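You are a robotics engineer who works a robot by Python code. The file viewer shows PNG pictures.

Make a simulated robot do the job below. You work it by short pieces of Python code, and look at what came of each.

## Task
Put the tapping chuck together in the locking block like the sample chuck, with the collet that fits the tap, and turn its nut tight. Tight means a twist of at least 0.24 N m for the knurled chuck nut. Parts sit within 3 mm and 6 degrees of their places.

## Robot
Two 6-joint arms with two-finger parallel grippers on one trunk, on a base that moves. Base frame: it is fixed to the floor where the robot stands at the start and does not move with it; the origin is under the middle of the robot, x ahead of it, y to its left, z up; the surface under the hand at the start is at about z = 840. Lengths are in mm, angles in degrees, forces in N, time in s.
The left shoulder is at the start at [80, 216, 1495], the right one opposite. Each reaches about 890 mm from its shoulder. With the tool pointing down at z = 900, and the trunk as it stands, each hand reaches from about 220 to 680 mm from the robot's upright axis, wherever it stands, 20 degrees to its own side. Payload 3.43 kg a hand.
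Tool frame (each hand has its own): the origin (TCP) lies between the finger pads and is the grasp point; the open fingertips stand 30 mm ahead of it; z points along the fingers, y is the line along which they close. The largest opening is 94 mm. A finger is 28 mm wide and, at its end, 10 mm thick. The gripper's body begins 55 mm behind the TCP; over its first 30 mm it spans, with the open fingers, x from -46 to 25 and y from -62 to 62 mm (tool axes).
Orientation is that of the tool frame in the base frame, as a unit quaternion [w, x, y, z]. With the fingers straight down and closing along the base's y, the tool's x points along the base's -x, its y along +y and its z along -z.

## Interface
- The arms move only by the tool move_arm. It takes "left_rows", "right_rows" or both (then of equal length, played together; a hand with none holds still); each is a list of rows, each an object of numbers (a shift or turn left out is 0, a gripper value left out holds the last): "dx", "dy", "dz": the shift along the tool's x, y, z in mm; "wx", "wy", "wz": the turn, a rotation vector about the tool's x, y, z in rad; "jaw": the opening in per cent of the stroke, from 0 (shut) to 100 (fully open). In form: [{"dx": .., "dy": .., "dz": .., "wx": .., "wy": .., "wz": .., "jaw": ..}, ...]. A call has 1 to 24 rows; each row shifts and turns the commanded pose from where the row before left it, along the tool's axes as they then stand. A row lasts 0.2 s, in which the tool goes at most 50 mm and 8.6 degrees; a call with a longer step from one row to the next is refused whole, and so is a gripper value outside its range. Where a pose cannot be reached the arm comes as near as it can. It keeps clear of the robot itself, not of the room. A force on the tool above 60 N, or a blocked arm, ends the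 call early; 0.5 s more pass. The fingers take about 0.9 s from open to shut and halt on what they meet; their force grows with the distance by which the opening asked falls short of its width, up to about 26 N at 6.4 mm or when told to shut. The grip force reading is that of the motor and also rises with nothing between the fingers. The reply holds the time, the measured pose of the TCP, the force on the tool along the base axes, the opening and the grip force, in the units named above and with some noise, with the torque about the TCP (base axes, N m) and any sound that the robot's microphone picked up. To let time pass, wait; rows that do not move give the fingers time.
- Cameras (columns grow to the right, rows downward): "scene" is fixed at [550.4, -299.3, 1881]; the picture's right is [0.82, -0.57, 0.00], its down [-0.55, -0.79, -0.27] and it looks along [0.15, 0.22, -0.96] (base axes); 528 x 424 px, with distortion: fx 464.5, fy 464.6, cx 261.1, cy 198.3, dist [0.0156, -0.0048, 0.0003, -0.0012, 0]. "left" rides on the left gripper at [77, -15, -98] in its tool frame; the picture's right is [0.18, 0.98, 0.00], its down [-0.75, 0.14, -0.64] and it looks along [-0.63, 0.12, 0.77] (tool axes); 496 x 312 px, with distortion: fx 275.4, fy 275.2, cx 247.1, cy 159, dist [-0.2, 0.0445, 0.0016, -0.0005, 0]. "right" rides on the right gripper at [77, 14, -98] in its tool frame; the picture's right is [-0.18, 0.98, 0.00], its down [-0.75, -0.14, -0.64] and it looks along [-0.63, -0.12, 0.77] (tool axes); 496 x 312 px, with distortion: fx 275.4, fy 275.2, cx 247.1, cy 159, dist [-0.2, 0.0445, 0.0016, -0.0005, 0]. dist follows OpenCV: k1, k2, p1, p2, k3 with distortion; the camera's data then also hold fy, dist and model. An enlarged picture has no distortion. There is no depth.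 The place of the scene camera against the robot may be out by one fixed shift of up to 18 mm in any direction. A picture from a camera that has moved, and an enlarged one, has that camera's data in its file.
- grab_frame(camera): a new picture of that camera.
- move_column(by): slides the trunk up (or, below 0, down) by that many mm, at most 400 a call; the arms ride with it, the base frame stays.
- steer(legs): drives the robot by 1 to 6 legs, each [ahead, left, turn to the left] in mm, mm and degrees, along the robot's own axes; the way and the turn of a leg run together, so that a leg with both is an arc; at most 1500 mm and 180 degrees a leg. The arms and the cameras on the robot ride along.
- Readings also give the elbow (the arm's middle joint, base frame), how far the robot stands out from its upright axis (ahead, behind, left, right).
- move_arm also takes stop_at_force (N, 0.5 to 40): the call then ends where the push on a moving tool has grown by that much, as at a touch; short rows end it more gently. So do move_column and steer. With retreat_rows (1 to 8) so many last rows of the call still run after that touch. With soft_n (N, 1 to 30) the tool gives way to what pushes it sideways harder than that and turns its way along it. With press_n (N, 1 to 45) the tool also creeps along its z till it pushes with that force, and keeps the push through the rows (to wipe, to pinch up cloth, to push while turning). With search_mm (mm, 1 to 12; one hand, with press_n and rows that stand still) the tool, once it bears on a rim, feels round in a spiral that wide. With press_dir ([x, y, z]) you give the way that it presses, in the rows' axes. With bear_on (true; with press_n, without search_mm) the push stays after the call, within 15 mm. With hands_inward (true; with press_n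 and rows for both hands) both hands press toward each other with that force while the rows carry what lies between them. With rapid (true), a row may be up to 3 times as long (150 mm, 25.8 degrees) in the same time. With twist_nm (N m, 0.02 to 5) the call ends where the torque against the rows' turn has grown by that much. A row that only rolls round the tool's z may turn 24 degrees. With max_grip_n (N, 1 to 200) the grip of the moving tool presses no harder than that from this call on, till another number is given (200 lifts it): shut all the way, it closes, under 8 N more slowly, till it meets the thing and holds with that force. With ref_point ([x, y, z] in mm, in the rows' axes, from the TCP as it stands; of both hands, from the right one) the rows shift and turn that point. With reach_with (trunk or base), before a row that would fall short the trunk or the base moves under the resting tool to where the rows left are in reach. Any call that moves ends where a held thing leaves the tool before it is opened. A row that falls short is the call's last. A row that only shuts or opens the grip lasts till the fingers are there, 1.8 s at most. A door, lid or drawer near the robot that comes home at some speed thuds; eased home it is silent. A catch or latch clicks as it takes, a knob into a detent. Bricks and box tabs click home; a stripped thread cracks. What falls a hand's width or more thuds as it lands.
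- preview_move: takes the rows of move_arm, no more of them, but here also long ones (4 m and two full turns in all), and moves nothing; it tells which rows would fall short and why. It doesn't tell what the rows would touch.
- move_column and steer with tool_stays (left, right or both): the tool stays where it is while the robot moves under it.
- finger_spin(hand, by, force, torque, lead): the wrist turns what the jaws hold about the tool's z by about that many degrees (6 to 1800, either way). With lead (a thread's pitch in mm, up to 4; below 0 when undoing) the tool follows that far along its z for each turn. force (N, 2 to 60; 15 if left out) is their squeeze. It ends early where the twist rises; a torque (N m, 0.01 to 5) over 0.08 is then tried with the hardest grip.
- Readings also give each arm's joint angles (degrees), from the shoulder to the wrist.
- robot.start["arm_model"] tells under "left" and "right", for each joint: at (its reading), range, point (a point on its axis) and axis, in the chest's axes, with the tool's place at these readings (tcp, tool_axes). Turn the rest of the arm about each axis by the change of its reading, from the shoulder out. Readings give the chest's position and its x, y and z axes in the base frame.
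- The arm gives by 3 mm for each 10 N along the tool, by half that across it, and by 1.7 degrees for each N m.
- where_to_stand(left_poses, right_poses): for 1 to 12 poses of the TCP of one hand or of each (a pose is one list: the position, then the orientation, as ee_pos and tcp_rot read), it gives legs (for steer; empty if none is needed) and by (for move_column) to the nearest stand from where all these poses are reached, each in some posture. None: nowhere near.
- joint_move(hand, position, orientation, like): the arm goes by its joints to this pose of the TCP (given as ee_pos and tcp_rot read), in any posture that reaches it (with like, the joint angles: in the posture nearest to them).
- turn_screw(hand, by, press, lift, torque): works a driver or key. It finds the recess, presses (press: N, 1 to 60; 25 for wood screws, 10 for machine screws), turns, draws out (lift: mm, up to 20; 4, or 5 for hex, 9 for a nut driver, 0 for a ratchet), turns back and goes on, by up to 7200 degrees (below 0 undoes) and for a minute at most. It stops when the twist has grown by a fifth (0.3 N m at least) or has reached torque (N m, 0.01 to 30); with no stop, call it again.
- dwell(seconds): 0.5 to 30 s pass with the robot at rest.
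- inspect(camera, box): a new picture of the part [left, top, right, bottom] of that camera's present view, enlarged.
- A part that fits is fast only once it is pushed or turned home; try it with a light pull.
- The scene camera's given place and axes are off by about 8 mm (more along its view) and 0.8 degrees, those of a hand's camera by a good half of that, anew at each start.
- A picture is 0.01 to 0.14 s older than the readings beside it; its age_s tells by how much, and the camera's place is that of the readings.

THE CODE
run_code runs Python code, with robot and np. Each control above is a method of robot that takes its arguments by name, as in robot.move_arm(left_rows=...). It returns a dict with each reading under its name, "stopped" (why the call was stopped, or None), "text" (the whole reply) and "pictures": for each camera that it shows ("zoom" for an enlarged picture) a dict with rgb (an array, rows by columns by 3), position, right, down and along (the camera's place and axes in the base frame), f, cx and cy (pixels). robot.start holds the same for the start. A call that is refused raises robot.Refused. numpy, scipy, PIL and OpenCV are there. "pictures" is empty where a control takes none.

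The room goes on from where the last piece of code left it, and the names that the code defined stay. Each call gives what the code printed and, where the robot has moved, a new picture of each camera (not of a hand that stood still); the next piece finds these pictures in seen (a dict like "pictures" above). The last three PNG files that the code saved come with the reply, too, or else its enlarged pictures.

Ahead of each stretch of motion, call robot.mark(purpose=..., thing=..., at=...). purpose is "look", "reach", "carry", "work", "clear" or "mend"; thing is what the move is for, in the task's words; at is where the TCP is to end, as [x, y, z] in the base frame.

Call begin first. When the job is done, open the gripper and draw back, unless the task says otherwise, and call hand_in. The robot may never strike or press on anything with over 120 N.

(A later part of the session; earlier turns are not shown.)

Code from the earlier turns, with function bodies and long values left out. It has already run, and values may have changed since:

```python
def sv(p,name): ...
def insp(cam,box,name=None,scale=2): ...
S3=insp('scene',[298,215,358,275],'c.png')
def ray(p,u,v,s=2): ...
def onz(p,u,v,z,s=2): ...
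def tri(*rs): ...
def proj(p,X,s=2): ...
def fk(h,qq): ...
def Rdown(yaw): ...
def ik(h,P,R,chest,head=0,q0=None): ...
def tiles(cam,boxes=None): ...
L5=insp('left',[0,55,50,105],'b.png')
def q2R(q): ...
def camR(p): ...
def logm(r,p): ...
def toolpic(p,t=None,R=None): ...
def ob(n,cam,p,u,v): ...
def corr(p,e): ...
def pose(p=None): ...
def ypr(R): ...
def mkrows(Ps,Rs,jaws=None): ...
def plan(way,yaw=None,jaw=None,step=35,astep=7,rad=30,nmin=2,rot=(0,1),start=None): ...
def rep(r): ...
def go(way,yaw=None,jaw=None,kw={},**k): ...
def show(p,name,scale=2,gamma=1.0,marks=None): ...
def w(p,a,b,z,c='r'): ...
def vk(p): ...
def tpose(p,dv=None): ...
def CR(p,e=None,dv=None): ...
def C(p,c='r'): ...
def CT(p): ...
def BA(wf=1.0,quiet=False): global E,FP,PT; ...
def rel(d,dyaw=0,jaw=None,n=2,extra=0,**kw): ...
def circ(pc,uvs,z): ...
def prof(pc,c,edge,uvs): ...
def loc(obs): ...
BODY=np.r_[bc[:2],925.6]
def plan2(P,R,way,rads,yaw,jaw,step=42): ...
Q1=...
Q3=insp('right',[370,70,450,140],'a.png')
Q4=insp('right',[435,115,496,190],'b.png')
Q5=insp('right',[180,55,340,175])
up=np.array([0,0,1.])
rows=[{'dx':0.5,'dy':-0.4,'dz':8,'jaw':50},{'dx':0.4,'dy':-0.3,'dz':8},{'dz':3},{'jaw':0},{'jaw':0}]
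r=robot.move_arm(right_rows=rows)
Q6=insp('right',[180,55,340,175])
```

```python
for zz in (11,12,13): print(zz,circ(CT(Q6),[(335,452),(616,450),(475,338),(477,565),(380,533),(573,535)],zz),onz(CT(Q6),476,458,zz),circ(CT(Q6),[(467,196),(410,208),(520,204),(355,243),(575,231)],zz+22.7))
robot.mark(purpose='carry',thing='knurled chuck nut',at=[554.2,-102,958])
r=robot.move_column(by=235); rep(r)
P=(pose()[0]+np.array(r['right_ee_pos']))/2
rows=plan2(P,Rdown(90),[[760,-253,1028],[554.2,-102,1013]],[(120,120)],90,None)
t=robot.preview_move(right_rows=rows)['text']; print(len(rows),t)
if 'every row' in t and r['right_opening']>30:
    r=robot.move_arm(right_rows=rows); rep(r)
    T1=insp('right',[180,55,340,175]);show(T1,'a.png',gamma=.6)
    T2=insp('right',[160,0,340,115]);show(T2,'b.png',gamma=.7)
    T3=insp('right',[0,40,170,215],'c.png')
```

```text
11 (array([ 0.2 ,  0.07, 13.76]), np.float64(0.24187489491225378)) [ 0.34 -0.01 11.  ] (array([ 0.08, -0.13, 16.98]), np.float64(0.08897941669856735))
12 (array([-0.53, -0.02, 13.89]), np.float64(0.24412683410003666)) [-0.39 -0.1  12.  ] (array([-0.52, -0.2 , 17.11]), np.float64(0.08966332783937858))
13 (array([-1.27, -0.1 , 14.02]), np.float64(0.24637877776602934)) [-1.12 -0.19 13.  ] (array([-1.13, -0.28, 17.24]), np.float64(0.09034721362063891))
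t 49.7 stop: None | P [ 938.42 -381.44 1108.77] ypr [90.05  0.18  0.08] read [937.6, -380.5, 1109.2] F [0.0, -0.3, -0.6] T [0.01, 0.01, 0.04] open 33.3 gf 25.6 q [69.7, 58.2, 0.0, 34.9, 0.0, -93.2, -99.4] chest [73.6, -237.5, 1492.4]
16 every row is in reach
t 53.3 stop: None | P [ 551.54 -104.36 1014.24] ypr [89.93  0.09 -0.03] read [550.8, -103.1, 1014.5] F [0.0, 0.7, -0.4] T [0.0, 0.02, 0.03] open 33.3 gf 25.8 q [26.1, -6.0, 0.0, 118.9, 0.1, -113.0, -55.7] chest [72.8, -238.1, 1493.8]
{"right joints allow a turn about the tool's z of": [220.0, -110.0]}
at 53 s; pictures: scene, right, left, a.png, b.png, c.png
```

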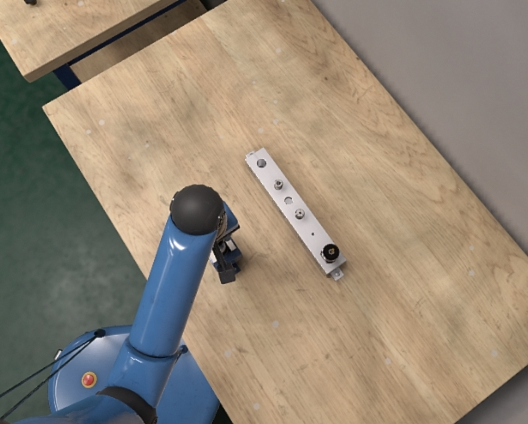

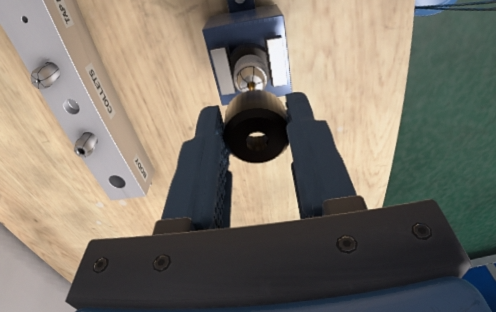

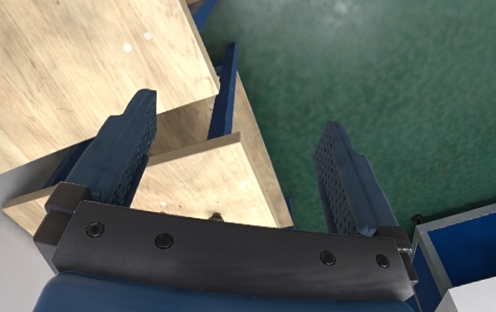

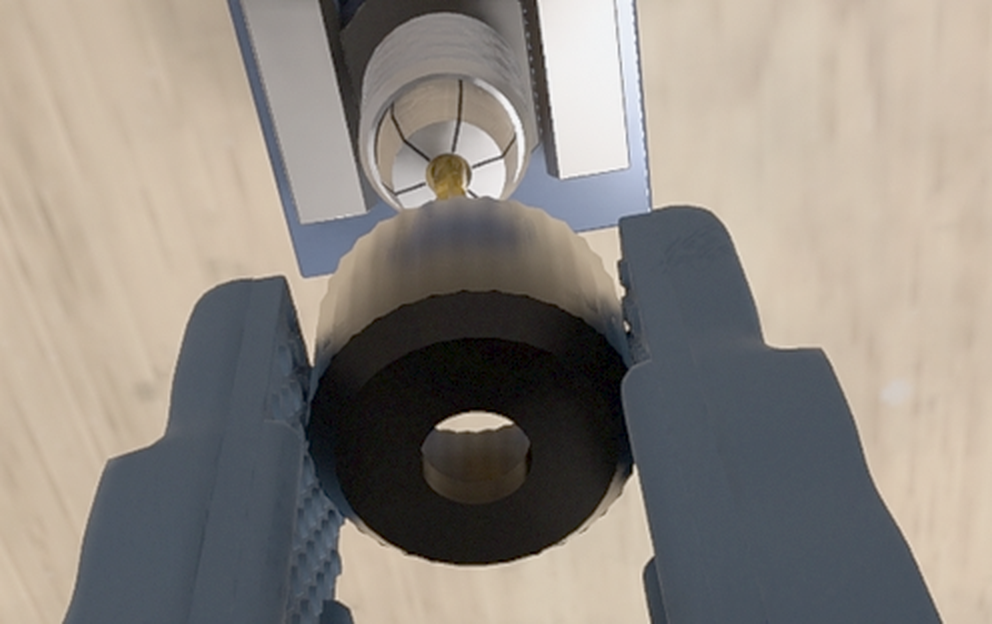

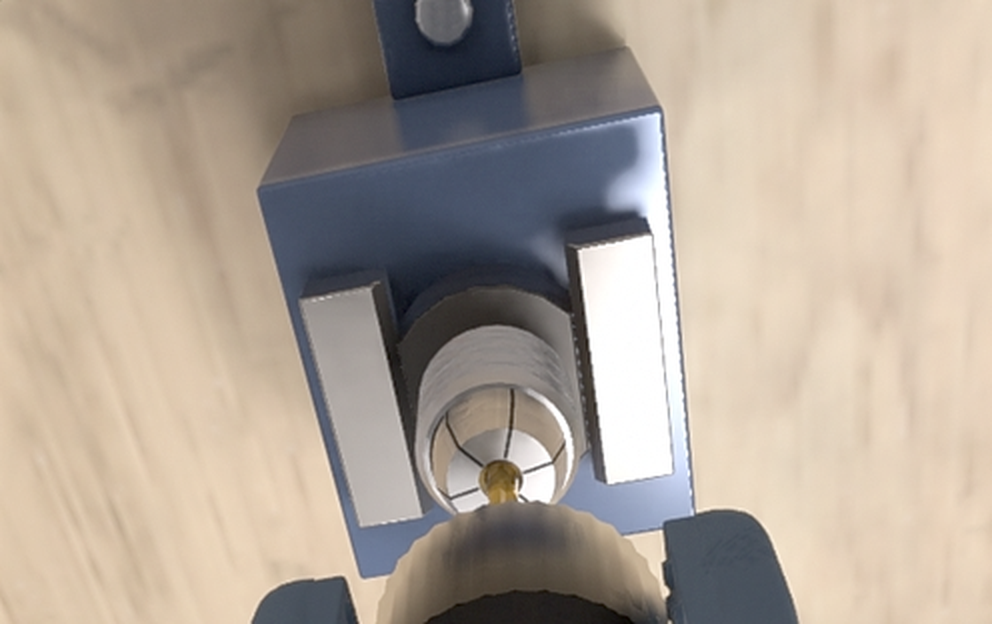

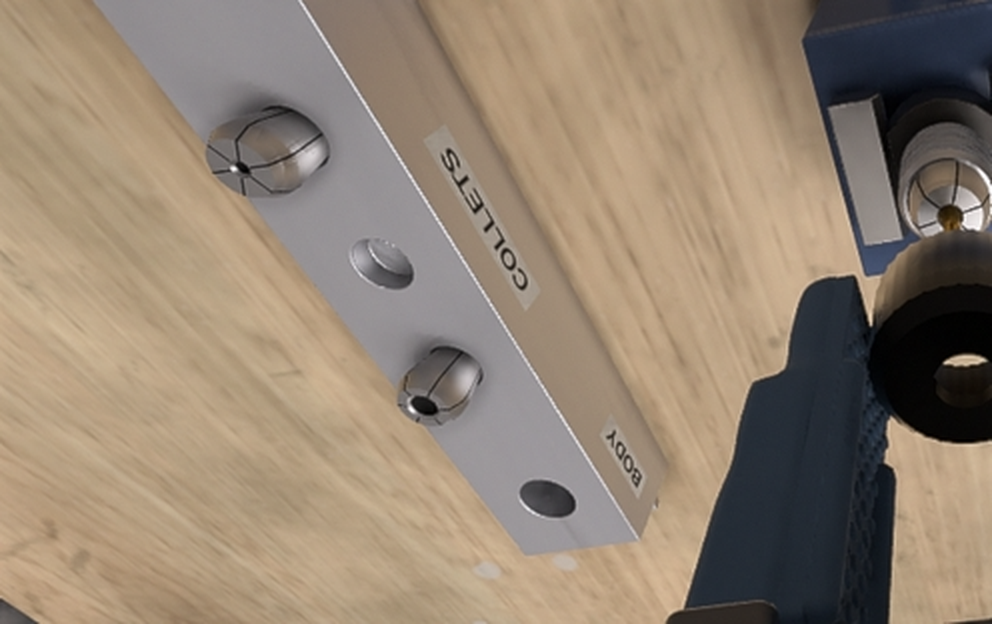

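```python
P,R=loc([(T2,'b_nr',663,108),(T2,'b_fr',257,189),(T2,'j1a',578,249),(T2,'j1b',652,234),(T1,'j1c',630,168),(T1,'j1d',559,178),(T2,'j2b',300,299),(T2,'j2a',371,287),(T1,'j2c',301,223),(T1,'j2d',365,213),(T1,'b_fl',302,278),(T2,'b_nr0',628,46),(T2,'b_fr0',293,115),(T3,'cs',239,169),(T3,'cb',424,406),(T3,'rk_bn',638,541),(T3,'rk_bf',526,555),(T1,np.array([554.2,-102,934.2]),448,175)])
AX=np.array([554.25,-101.95,925.6]); bt=R.T@(AX-P); print(bt)
d=bt-[-0.25,-0.1,34.6]; print(d); assert np.linalg.norm(d[:2])<5
dz=d[2]-3
rows=[{'dx':float(d[0]*.55),'dy':float(d[1]*.55),'dz':6},{'dx':float(d[0]*.45),'dy':float(d[1]*.45),'dz':10}]+[{'dz':float((dz-16)/4)}]*4
r=robot.move_arm(right_rows=rows,stop_at_force=4); rep(r)
T4=insp('right',[180,55,340,175]);show(T4,'a.png',gamma=.6)
T5=insp('right',[160,10,350,130]);show(T5,'b.png',gamma=.7)
```

```text
loc [ 552.13 -103.51 1014.  ] [90.    0.04  0.13] dv [ 0.6   0.85 -0.25  0.15 -0.05  0.07] res [-0.05 -0.19 -0.05 -0.04  0.04  0.11 -0.19 -0.01 -0.12 -0.04  0.37  0.29  0.1   0.2   0.05  0.08  0.02  0.1   0.03 -0.29 -0.03  0.04 -0.16 -0.
 -0.02  0.06  0.18 -0.33 -0.43  0.16  0.55 -0.21 -0.18  0.14 -0.12 -0.07]
[-1.36 -2.17 88.4 ]
[-1.11 -2.07 53.8 ]
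t 55.7 stop: None | P [ 555.03 -103.12  963.3 ] ypr [90.    0.16  0.1 ] read [554.9, -102.2, 963.0] F [0.1, 0.6, 0.1] T [0.0, 0.0, 0.01] open 33.3 gf 26.4 q [26.3, -7.2, 0.0, 110.9, 0.1, -103.8, -55.9] chest [72.9, -238.1, 1493.8]
{"right joints allow a turn about the tool's z of": [220.0, -110.0]}
at 56 s; pictures: scene, right, a.png, b.png
```

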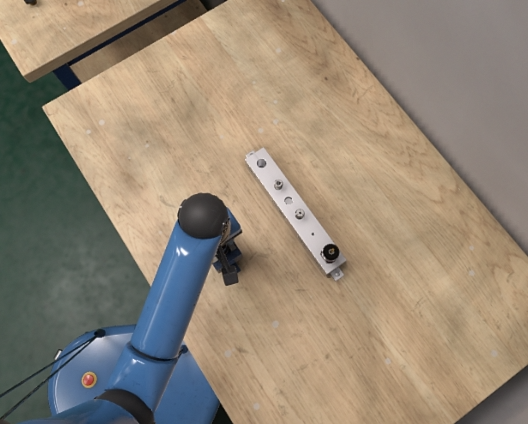

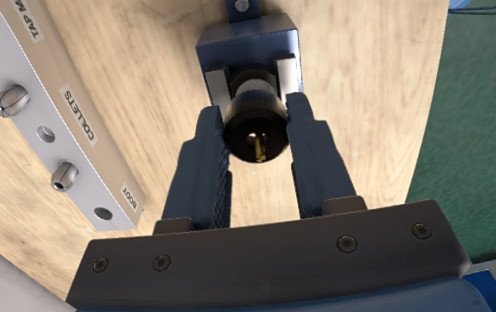

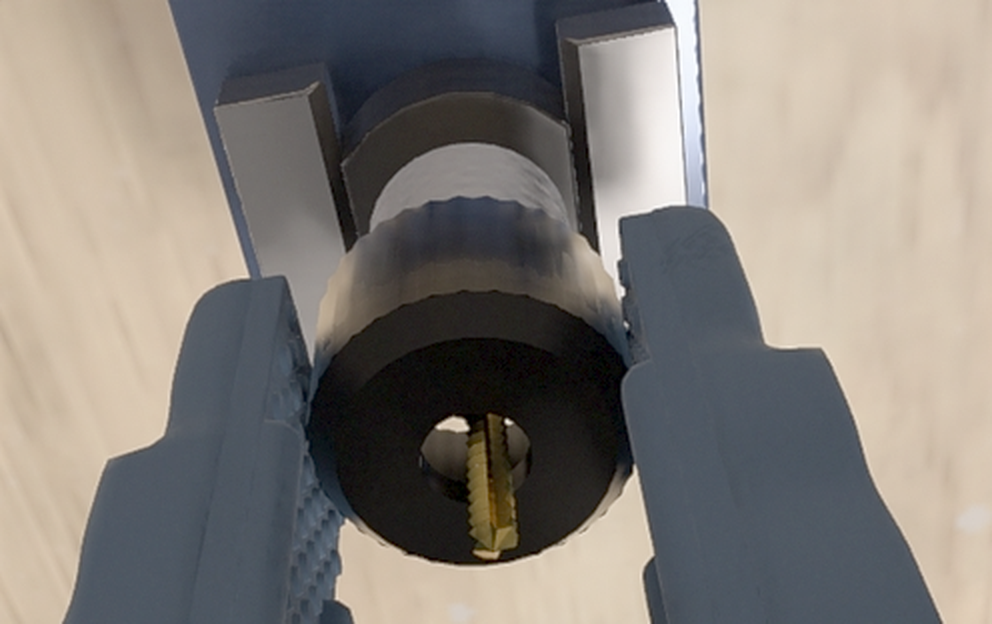

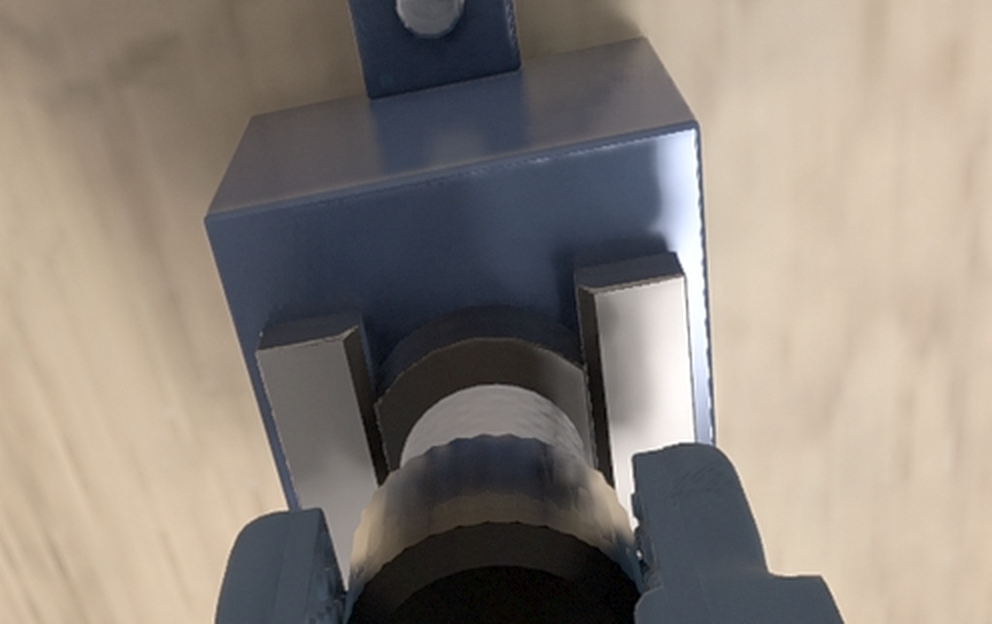

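```python
P,R=loc([(T5,'b_nr',700,122),(T5,'b_fr',204,220),(T4,'j1a',578,44),(T4,'j1b',674,26),(T4,'j2b',214,108),(T4,'j2a',308,94),(T5,'b_nr0',644,36),(T5,'b_fr0',251,115)])
bt=R.T@(AX-P); print(bt,'tap tip',onz(CT(T4),494,536,P[2]-964.6))
d=bt-[-0.25,-0.1,34.6]; print(d); assert np.linalg.norm(d[:2])<2.5
rows=[{'dx':float(d[0]),'dy':float(d[1]),'dz':2}]+[{'dz':1.0}]*12
r=robot.move_arm(right_rows=rows,stop_at_force=4); rep(r)
T6=insp('right',[180,55,340,175]);show(T6,'a.png',gamma=.6)
T7=insp('right',[160,10,350,130]);show(T7,'b.png',gamma=.7)
```

```text
loc [ 554.99 -102.18  963.47] [89.99  0.12  0.12] dv [-0.04  0.94  0.17  0.02 -0.04 -0.01] res [-0.06 -0.05 -0.15 -0.2   0.08  0.21  0.03  0.02  0.19  0.1  -0.04 -0.12 -0.09 -0.03  0.04  0.07]
[-0.15  0.66 37.87] tap tip [ 0.19  1.24 -1.13]
[0.1  0.76 3.27]
t 58.2 stop: stopped in row 10 (right hand): the force on the tool changed by as much as was asked; the commanded pose now lies on the row's line, as far along as the tool got | P [ 553.5  -103.33  954.99] ypr [90.03  0.15  0.09] read [553.8, -102.2, 955.8] F [0.1, -0.7, -1.9] T [-0.01, -0.05, -0.04] open 33.3 gf 26.0 q [26.1, -7.4, 0.0, 109.6, 0.1, -102.3, -55.7] chest [73.0, -238.1, 1493.8]
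{"right joints allow a turn about the tool's z of": [220.0, -110.0], 'stopped in row 10 (right hand)': "the force on the tool changed by as much as was asked; the commanded pose now lies on the row's line, as far along as the tool got"}
at 58 s; pictures: scene, right, a.png, b.png
```

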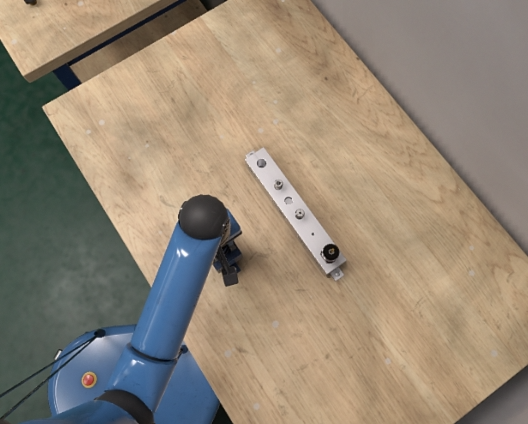

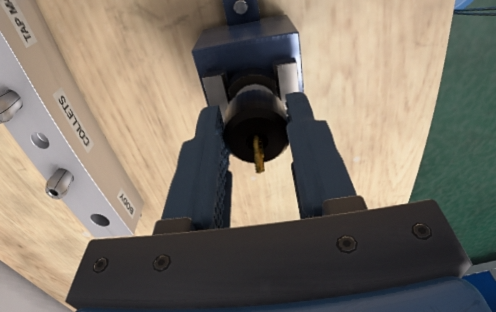

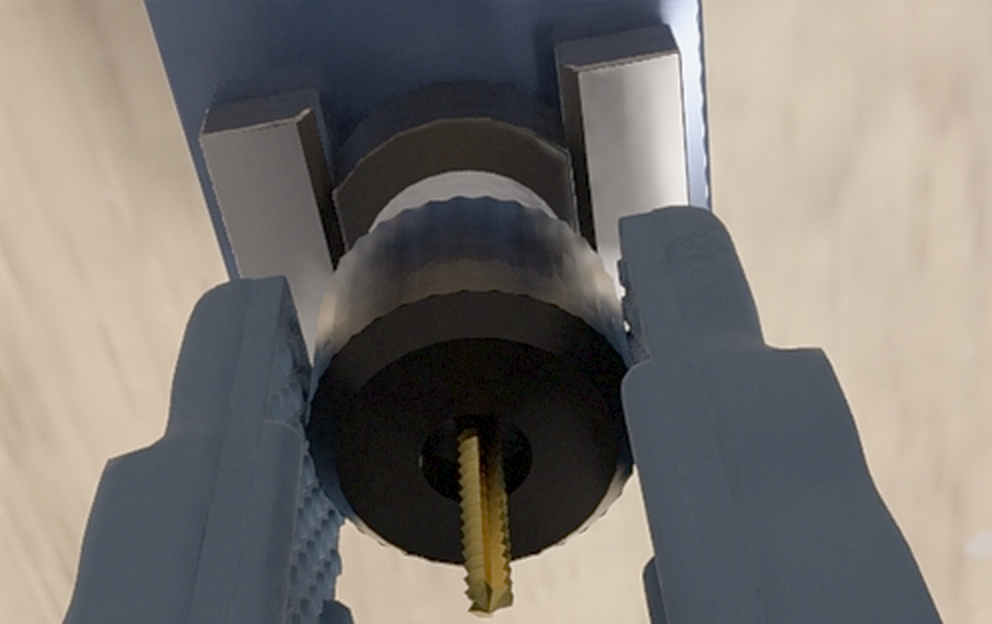

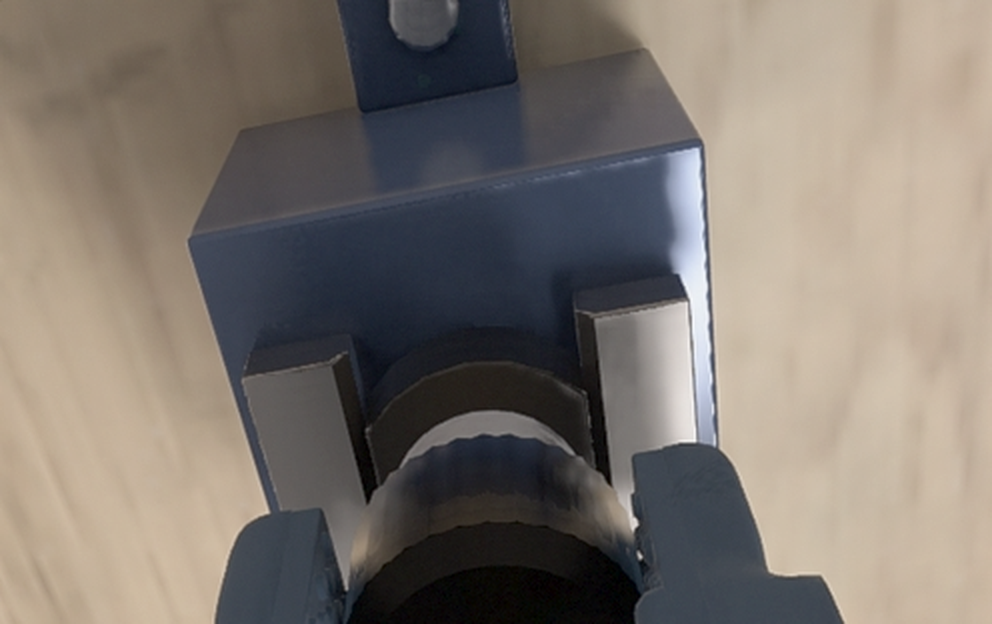

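```python
P,R=loc([(T7,'b_nr',704,141),(T7,'b_fr',188,240),(T6,'j1a',578,72),(T6,'j1b',679,52),(T6,'j2b',200,138),(T6,'j2a',297,122),(T6+0 if 0 else T7,'b_nr0',647,47),(T7,'b_fr0',240,130)])
print(R.T@(AX-P),'nut top',P[2]-11.7)
robot.mark(purpose='work',thing='knurled chuck nut',at=[554.2,-102,950.2])
r=robot.finger_spin(hand='right',by=1800,force=20,torque=0.36,lead=1.5); print(r['text']); rep(r)
U1=insp('right',[170,40,350,190]);show(U1,'a.png',gamma=.6)
```

```text
loc [ 554.23 -102.02  955.01] [89.98  0.07  0.09] dv [ 0.72  1.32  0.02 -0.   -0.07 -0.05] res [ 0.06 -0.11 -0.13  0.02  0.12  0.11 -0.02  0.09  0.12 -0.03 -0.02 -0.06 -0.19  0.08  0.07 -0.09]
[-0.02 -0.06 29.41] nut top 943.306867923649
time_s: 127.2
left_ee_pos: [310.3, 351.8, 1134.3]
left_tcp_rot: [0.0, -0.503, 0.865, 0.0]
left_ft_force: [0.0, -0.7, -0.6]
left_mean force: [-0.01, 0.08, -0.08]
left_wrist_torque: [-0.01, 0.0, -0.02]
left_opening: 94.3
left_gripper_force: 0.0
left_joint angles: [-13.3, 40.4, 0.0, 74.1, 0.0, -114.5, 13.2]
left_elbow: [101.5, 132.0, 1243.6]
right_ee_pos: [555.9, -100.9, 951.0]
right_tcp_rot: [0.003, -0.426, 0.905, 0.003]
right_ft_force: [-0.6, -0.2, 0.4]
right_mean force: [-0.2, -0.27, 0.68]
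right_wrist_torque: [0.01, 0.0, 0.02]
right_opening: 51.3
right_gripper_force: 0.0
right_joint angles: [26.3, -7.5, 0.0, 108.8, 0.3, -100.8, -16.1]
right_elbow: [291.9, -282.8, 1128.2]
trunk travel left (down, up): [-826.0, 14.0]
robot x, y, heading: [77.2, -236.3, 60.4]
stands out: [680.0, 379.0, 373.0, 403.0]
chest position: [72.9, -238.1, 1493.8]
chest axes: [[0.4944, 0.8692, -0.0003], [-0.8692, 0.4944, 0.0001], [0.0002, 0.0002, 1.0]]
fingers rolled: 1479.0
strokes: 12
stopped: the twist at the wrist rose to the torque asked for
t 127.2 stop: the twist at the wrist rose to the torque asked for | P [ 554.85 -100.97  950.14] ypr [50.31 -0.15  0.55] read [555.9, -100.9, 951.0] F [-0.6, -0.2, 0.4] T [0.01, 0.0, 0.02] open 51.3 gf 0.0 q [26.3, -7.5, 0.0, 108.8, 0.3, -100.8, -16.1] chest [72.9, -238.1, 1493.8]
{'left_mean force': [-0.01, 0.08, -0.08], 'right_mean force': [-0.2, -0.27, 0.68], 'fingers rolled': 1479.0, 'strokes': 12}
at 127 s; pictures: scene, right, a.png
```

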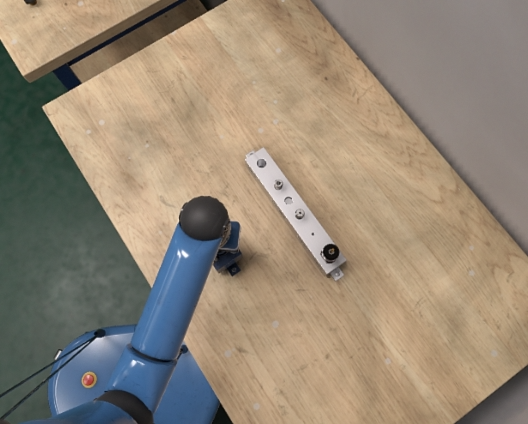

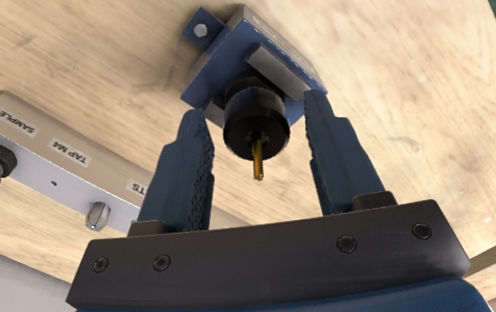

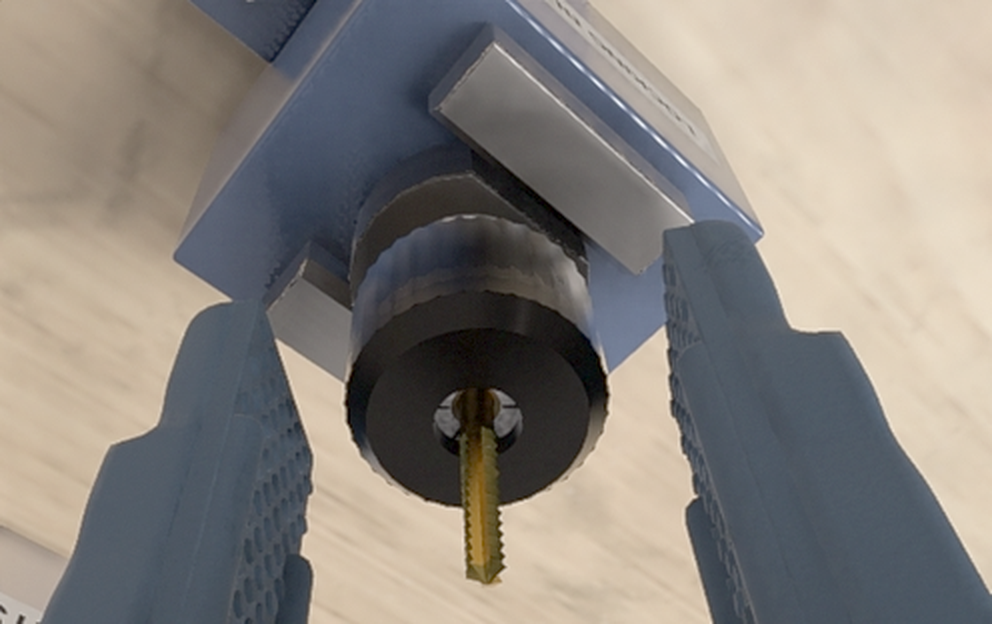

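```python
U2=insp('right',[0,80,150,240],'b.png')
P,R=loc([(U1,'b_fr',173,258),(U1,'b_nl',765,234),(U1,'j1b',495,43),(U1,'j1a',439,112),(U1,'j1d',640,273),(U1,'j2a',299,275)])
print('nut top',tri(ray(C(U1),478,424),(AX,up)),'tap top',tri(ray(C(U1),485,567),(AX,up)))
print(circ(C(U1),[(366,417),(589,417),(478,328),(430,497),(530,495)],938.4))
print('sample: nut',934.35-887.4,'tap',961.4-887.4,'block top',PT['b_h'][2])
```

```text
loc [ 555.18 -101.31  950.14] [50.3  -0.18  0.53] dv [ 0.33 -0.34  0.   -0.01 -0.03 -0.01] res [-0.14  0.11  0.06 -0.14 -0.15  0.09  0.23 -0.24 -0.21  0.27  0.22 -0.08]
nut top (array([ 554.32, -102.02,  938.62]), array([0.1, 0.1])) tap top (array([ 554.38, -102.09,  964.13]), array([0.19, 0.19]))
(array([ 554.34, -102.13,   13.71]), np.float64(0.2121963011543393))
sample: nut 46.950000000000045 tap 74.0 block top 891.5011365725665
at 127 s; pictures: b.png
```

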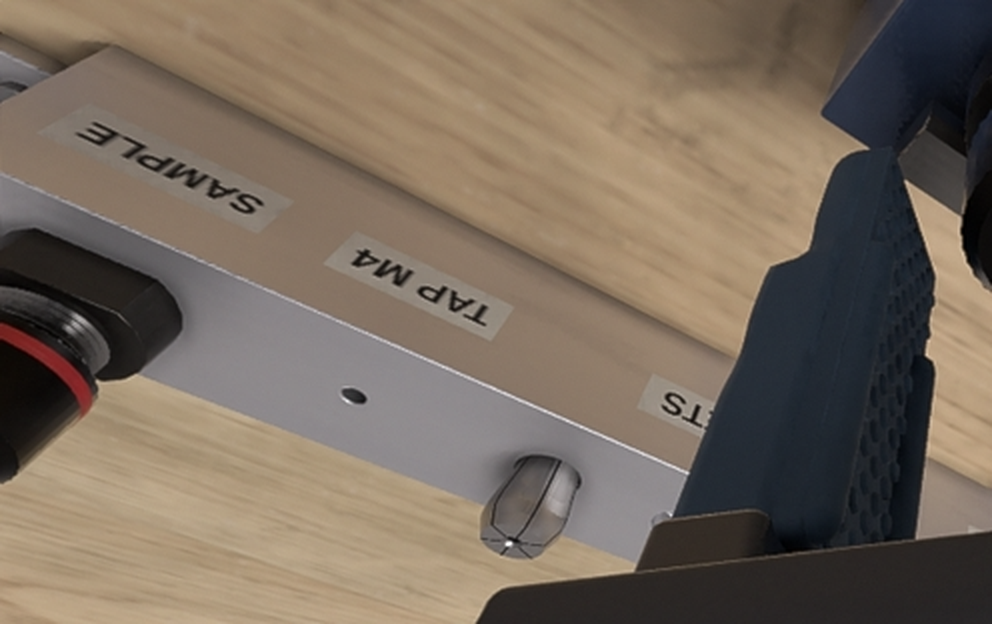

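```python
rows=plan2(P,R,[[P[0],P[1],1016],[555,-250,1020]],[(16,30)],50.3,100,step=35)
t=robot.preview_move(right_rows=rows)['text']; print(len(rows),t)
if 'every row' in t:
    robot.mark(purpose='clear',thing='tapping chuck',at=[555,-250,1020])
    r=robot.move_arm(right_rows=rows); rep(r)
    W1=insp('scene',[180,135,360,290],'a.png')
    W2=insp('right',[260,90,420,220],'b.png')
```

```text
8 right hand would fall short: row 7, 8 (row 7: the arm would meet the robot's body; short by 13.0 mm and 0.0 degrees; no clear posture reaches the last pose from here; it does with the base 71.0 mm ahead and 71.0 to the left; it does with the tool turned by [-15.0, -1.0, 0.0] degrees about the base axes; with reach_with the robot looks for a place from which the rows are in reach)
at 127 s; pictures: scene
```

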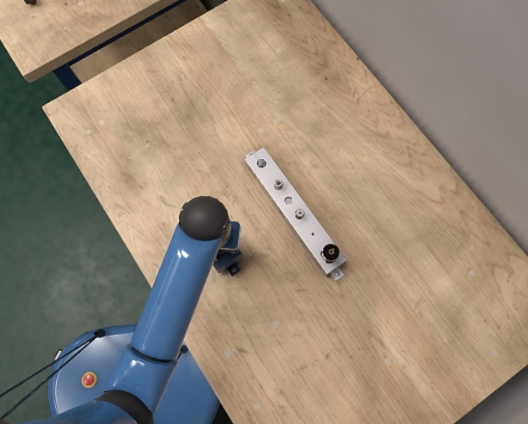

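```python
for end in ([600,-235,1020],[615,-225,1020],[480,0,1020]):
    rows=plan2(P,R,[[P[0],P[1],1016],end],[(16,30)],50.3,100,step=35)
    t=robot.preview_move(right_rows=rows)['text']; print(end,len(rows),t)
    if 'every row' in t:
        robot.mark(purpose='clear',thing='tapping chuck',at=end)
        r=robot.move_arm(right_rows=rows); rep(r)
        W1=insp('scene',[180,135,360,290],'a.png')
        W2=insp('right',[330,60,496,220],'b.png')
        break
```

```text
[600, -235, 1020] 8 every row is in reach
t 129.1 stop: None | P [ 600.37 -236.33 1018.71] ypr [50.31 -0.1   0.57] read [598.7, -235.4, 1019.5] F [-0.2, 0.6, 0.5] T [-0.02, -0.02, -0.01] open 94.3 gf 0.1 q [53.1, -6.4, 0.0, 120.2, 0.6, -113.6, -42.9] chest [72.9, -238.3, 1493.8]
{"right joints allow a turn about the tool's z of": [210.0, -130.0]}
at 129 s; pictures: scene, right, a.png, b.png
```

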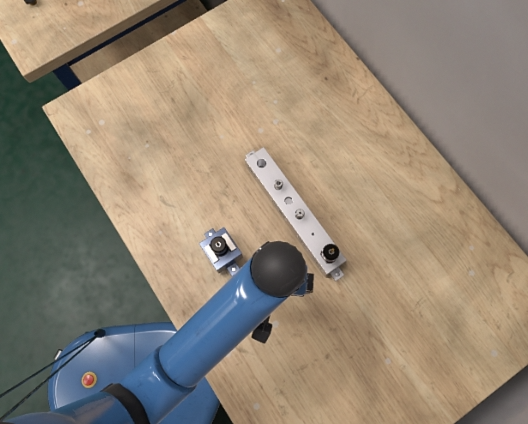

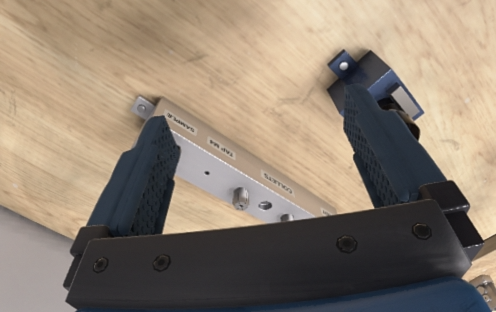

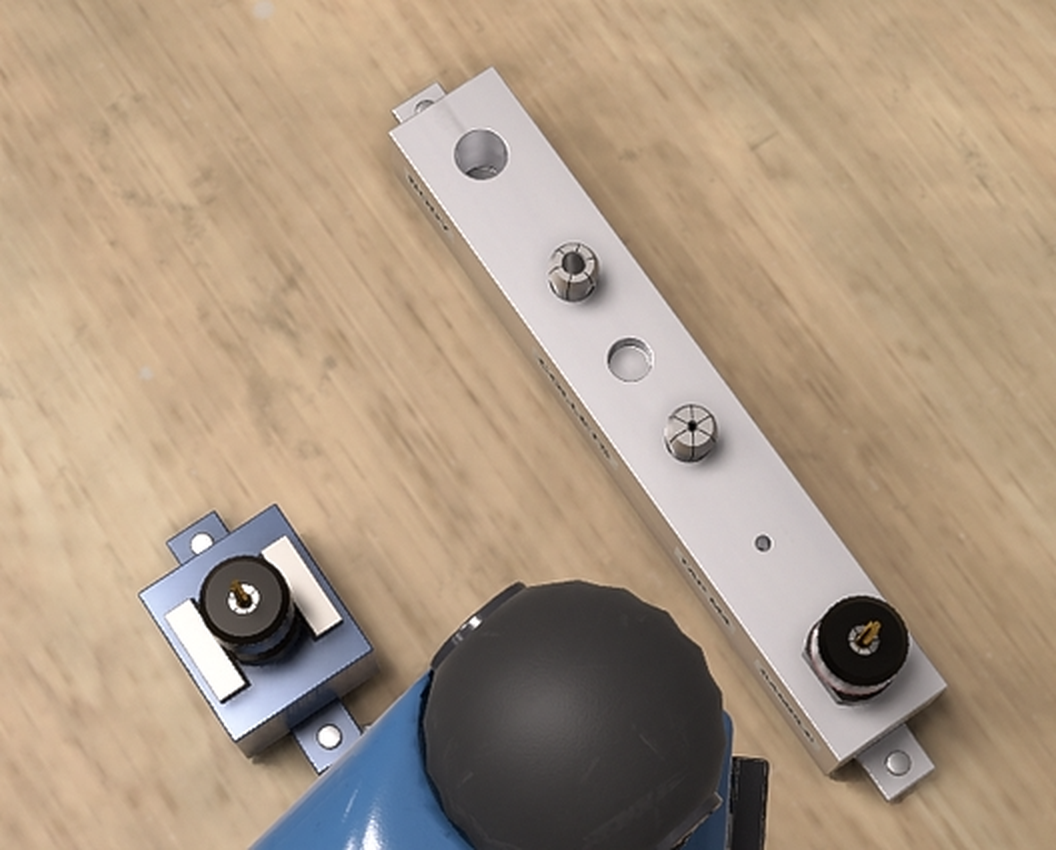

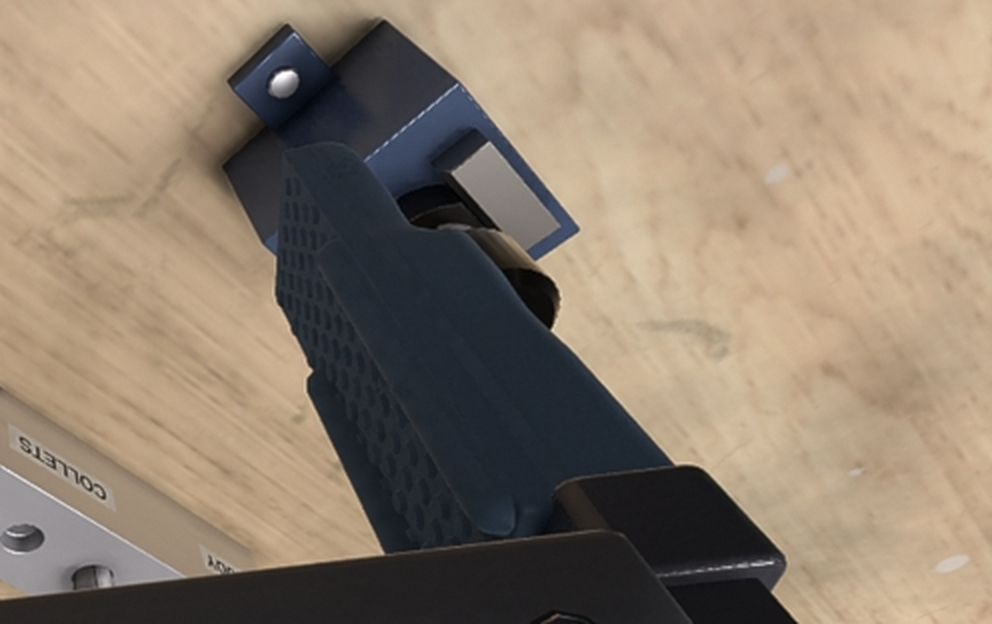

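Request:
hand_in()

```text
Handed in.
```

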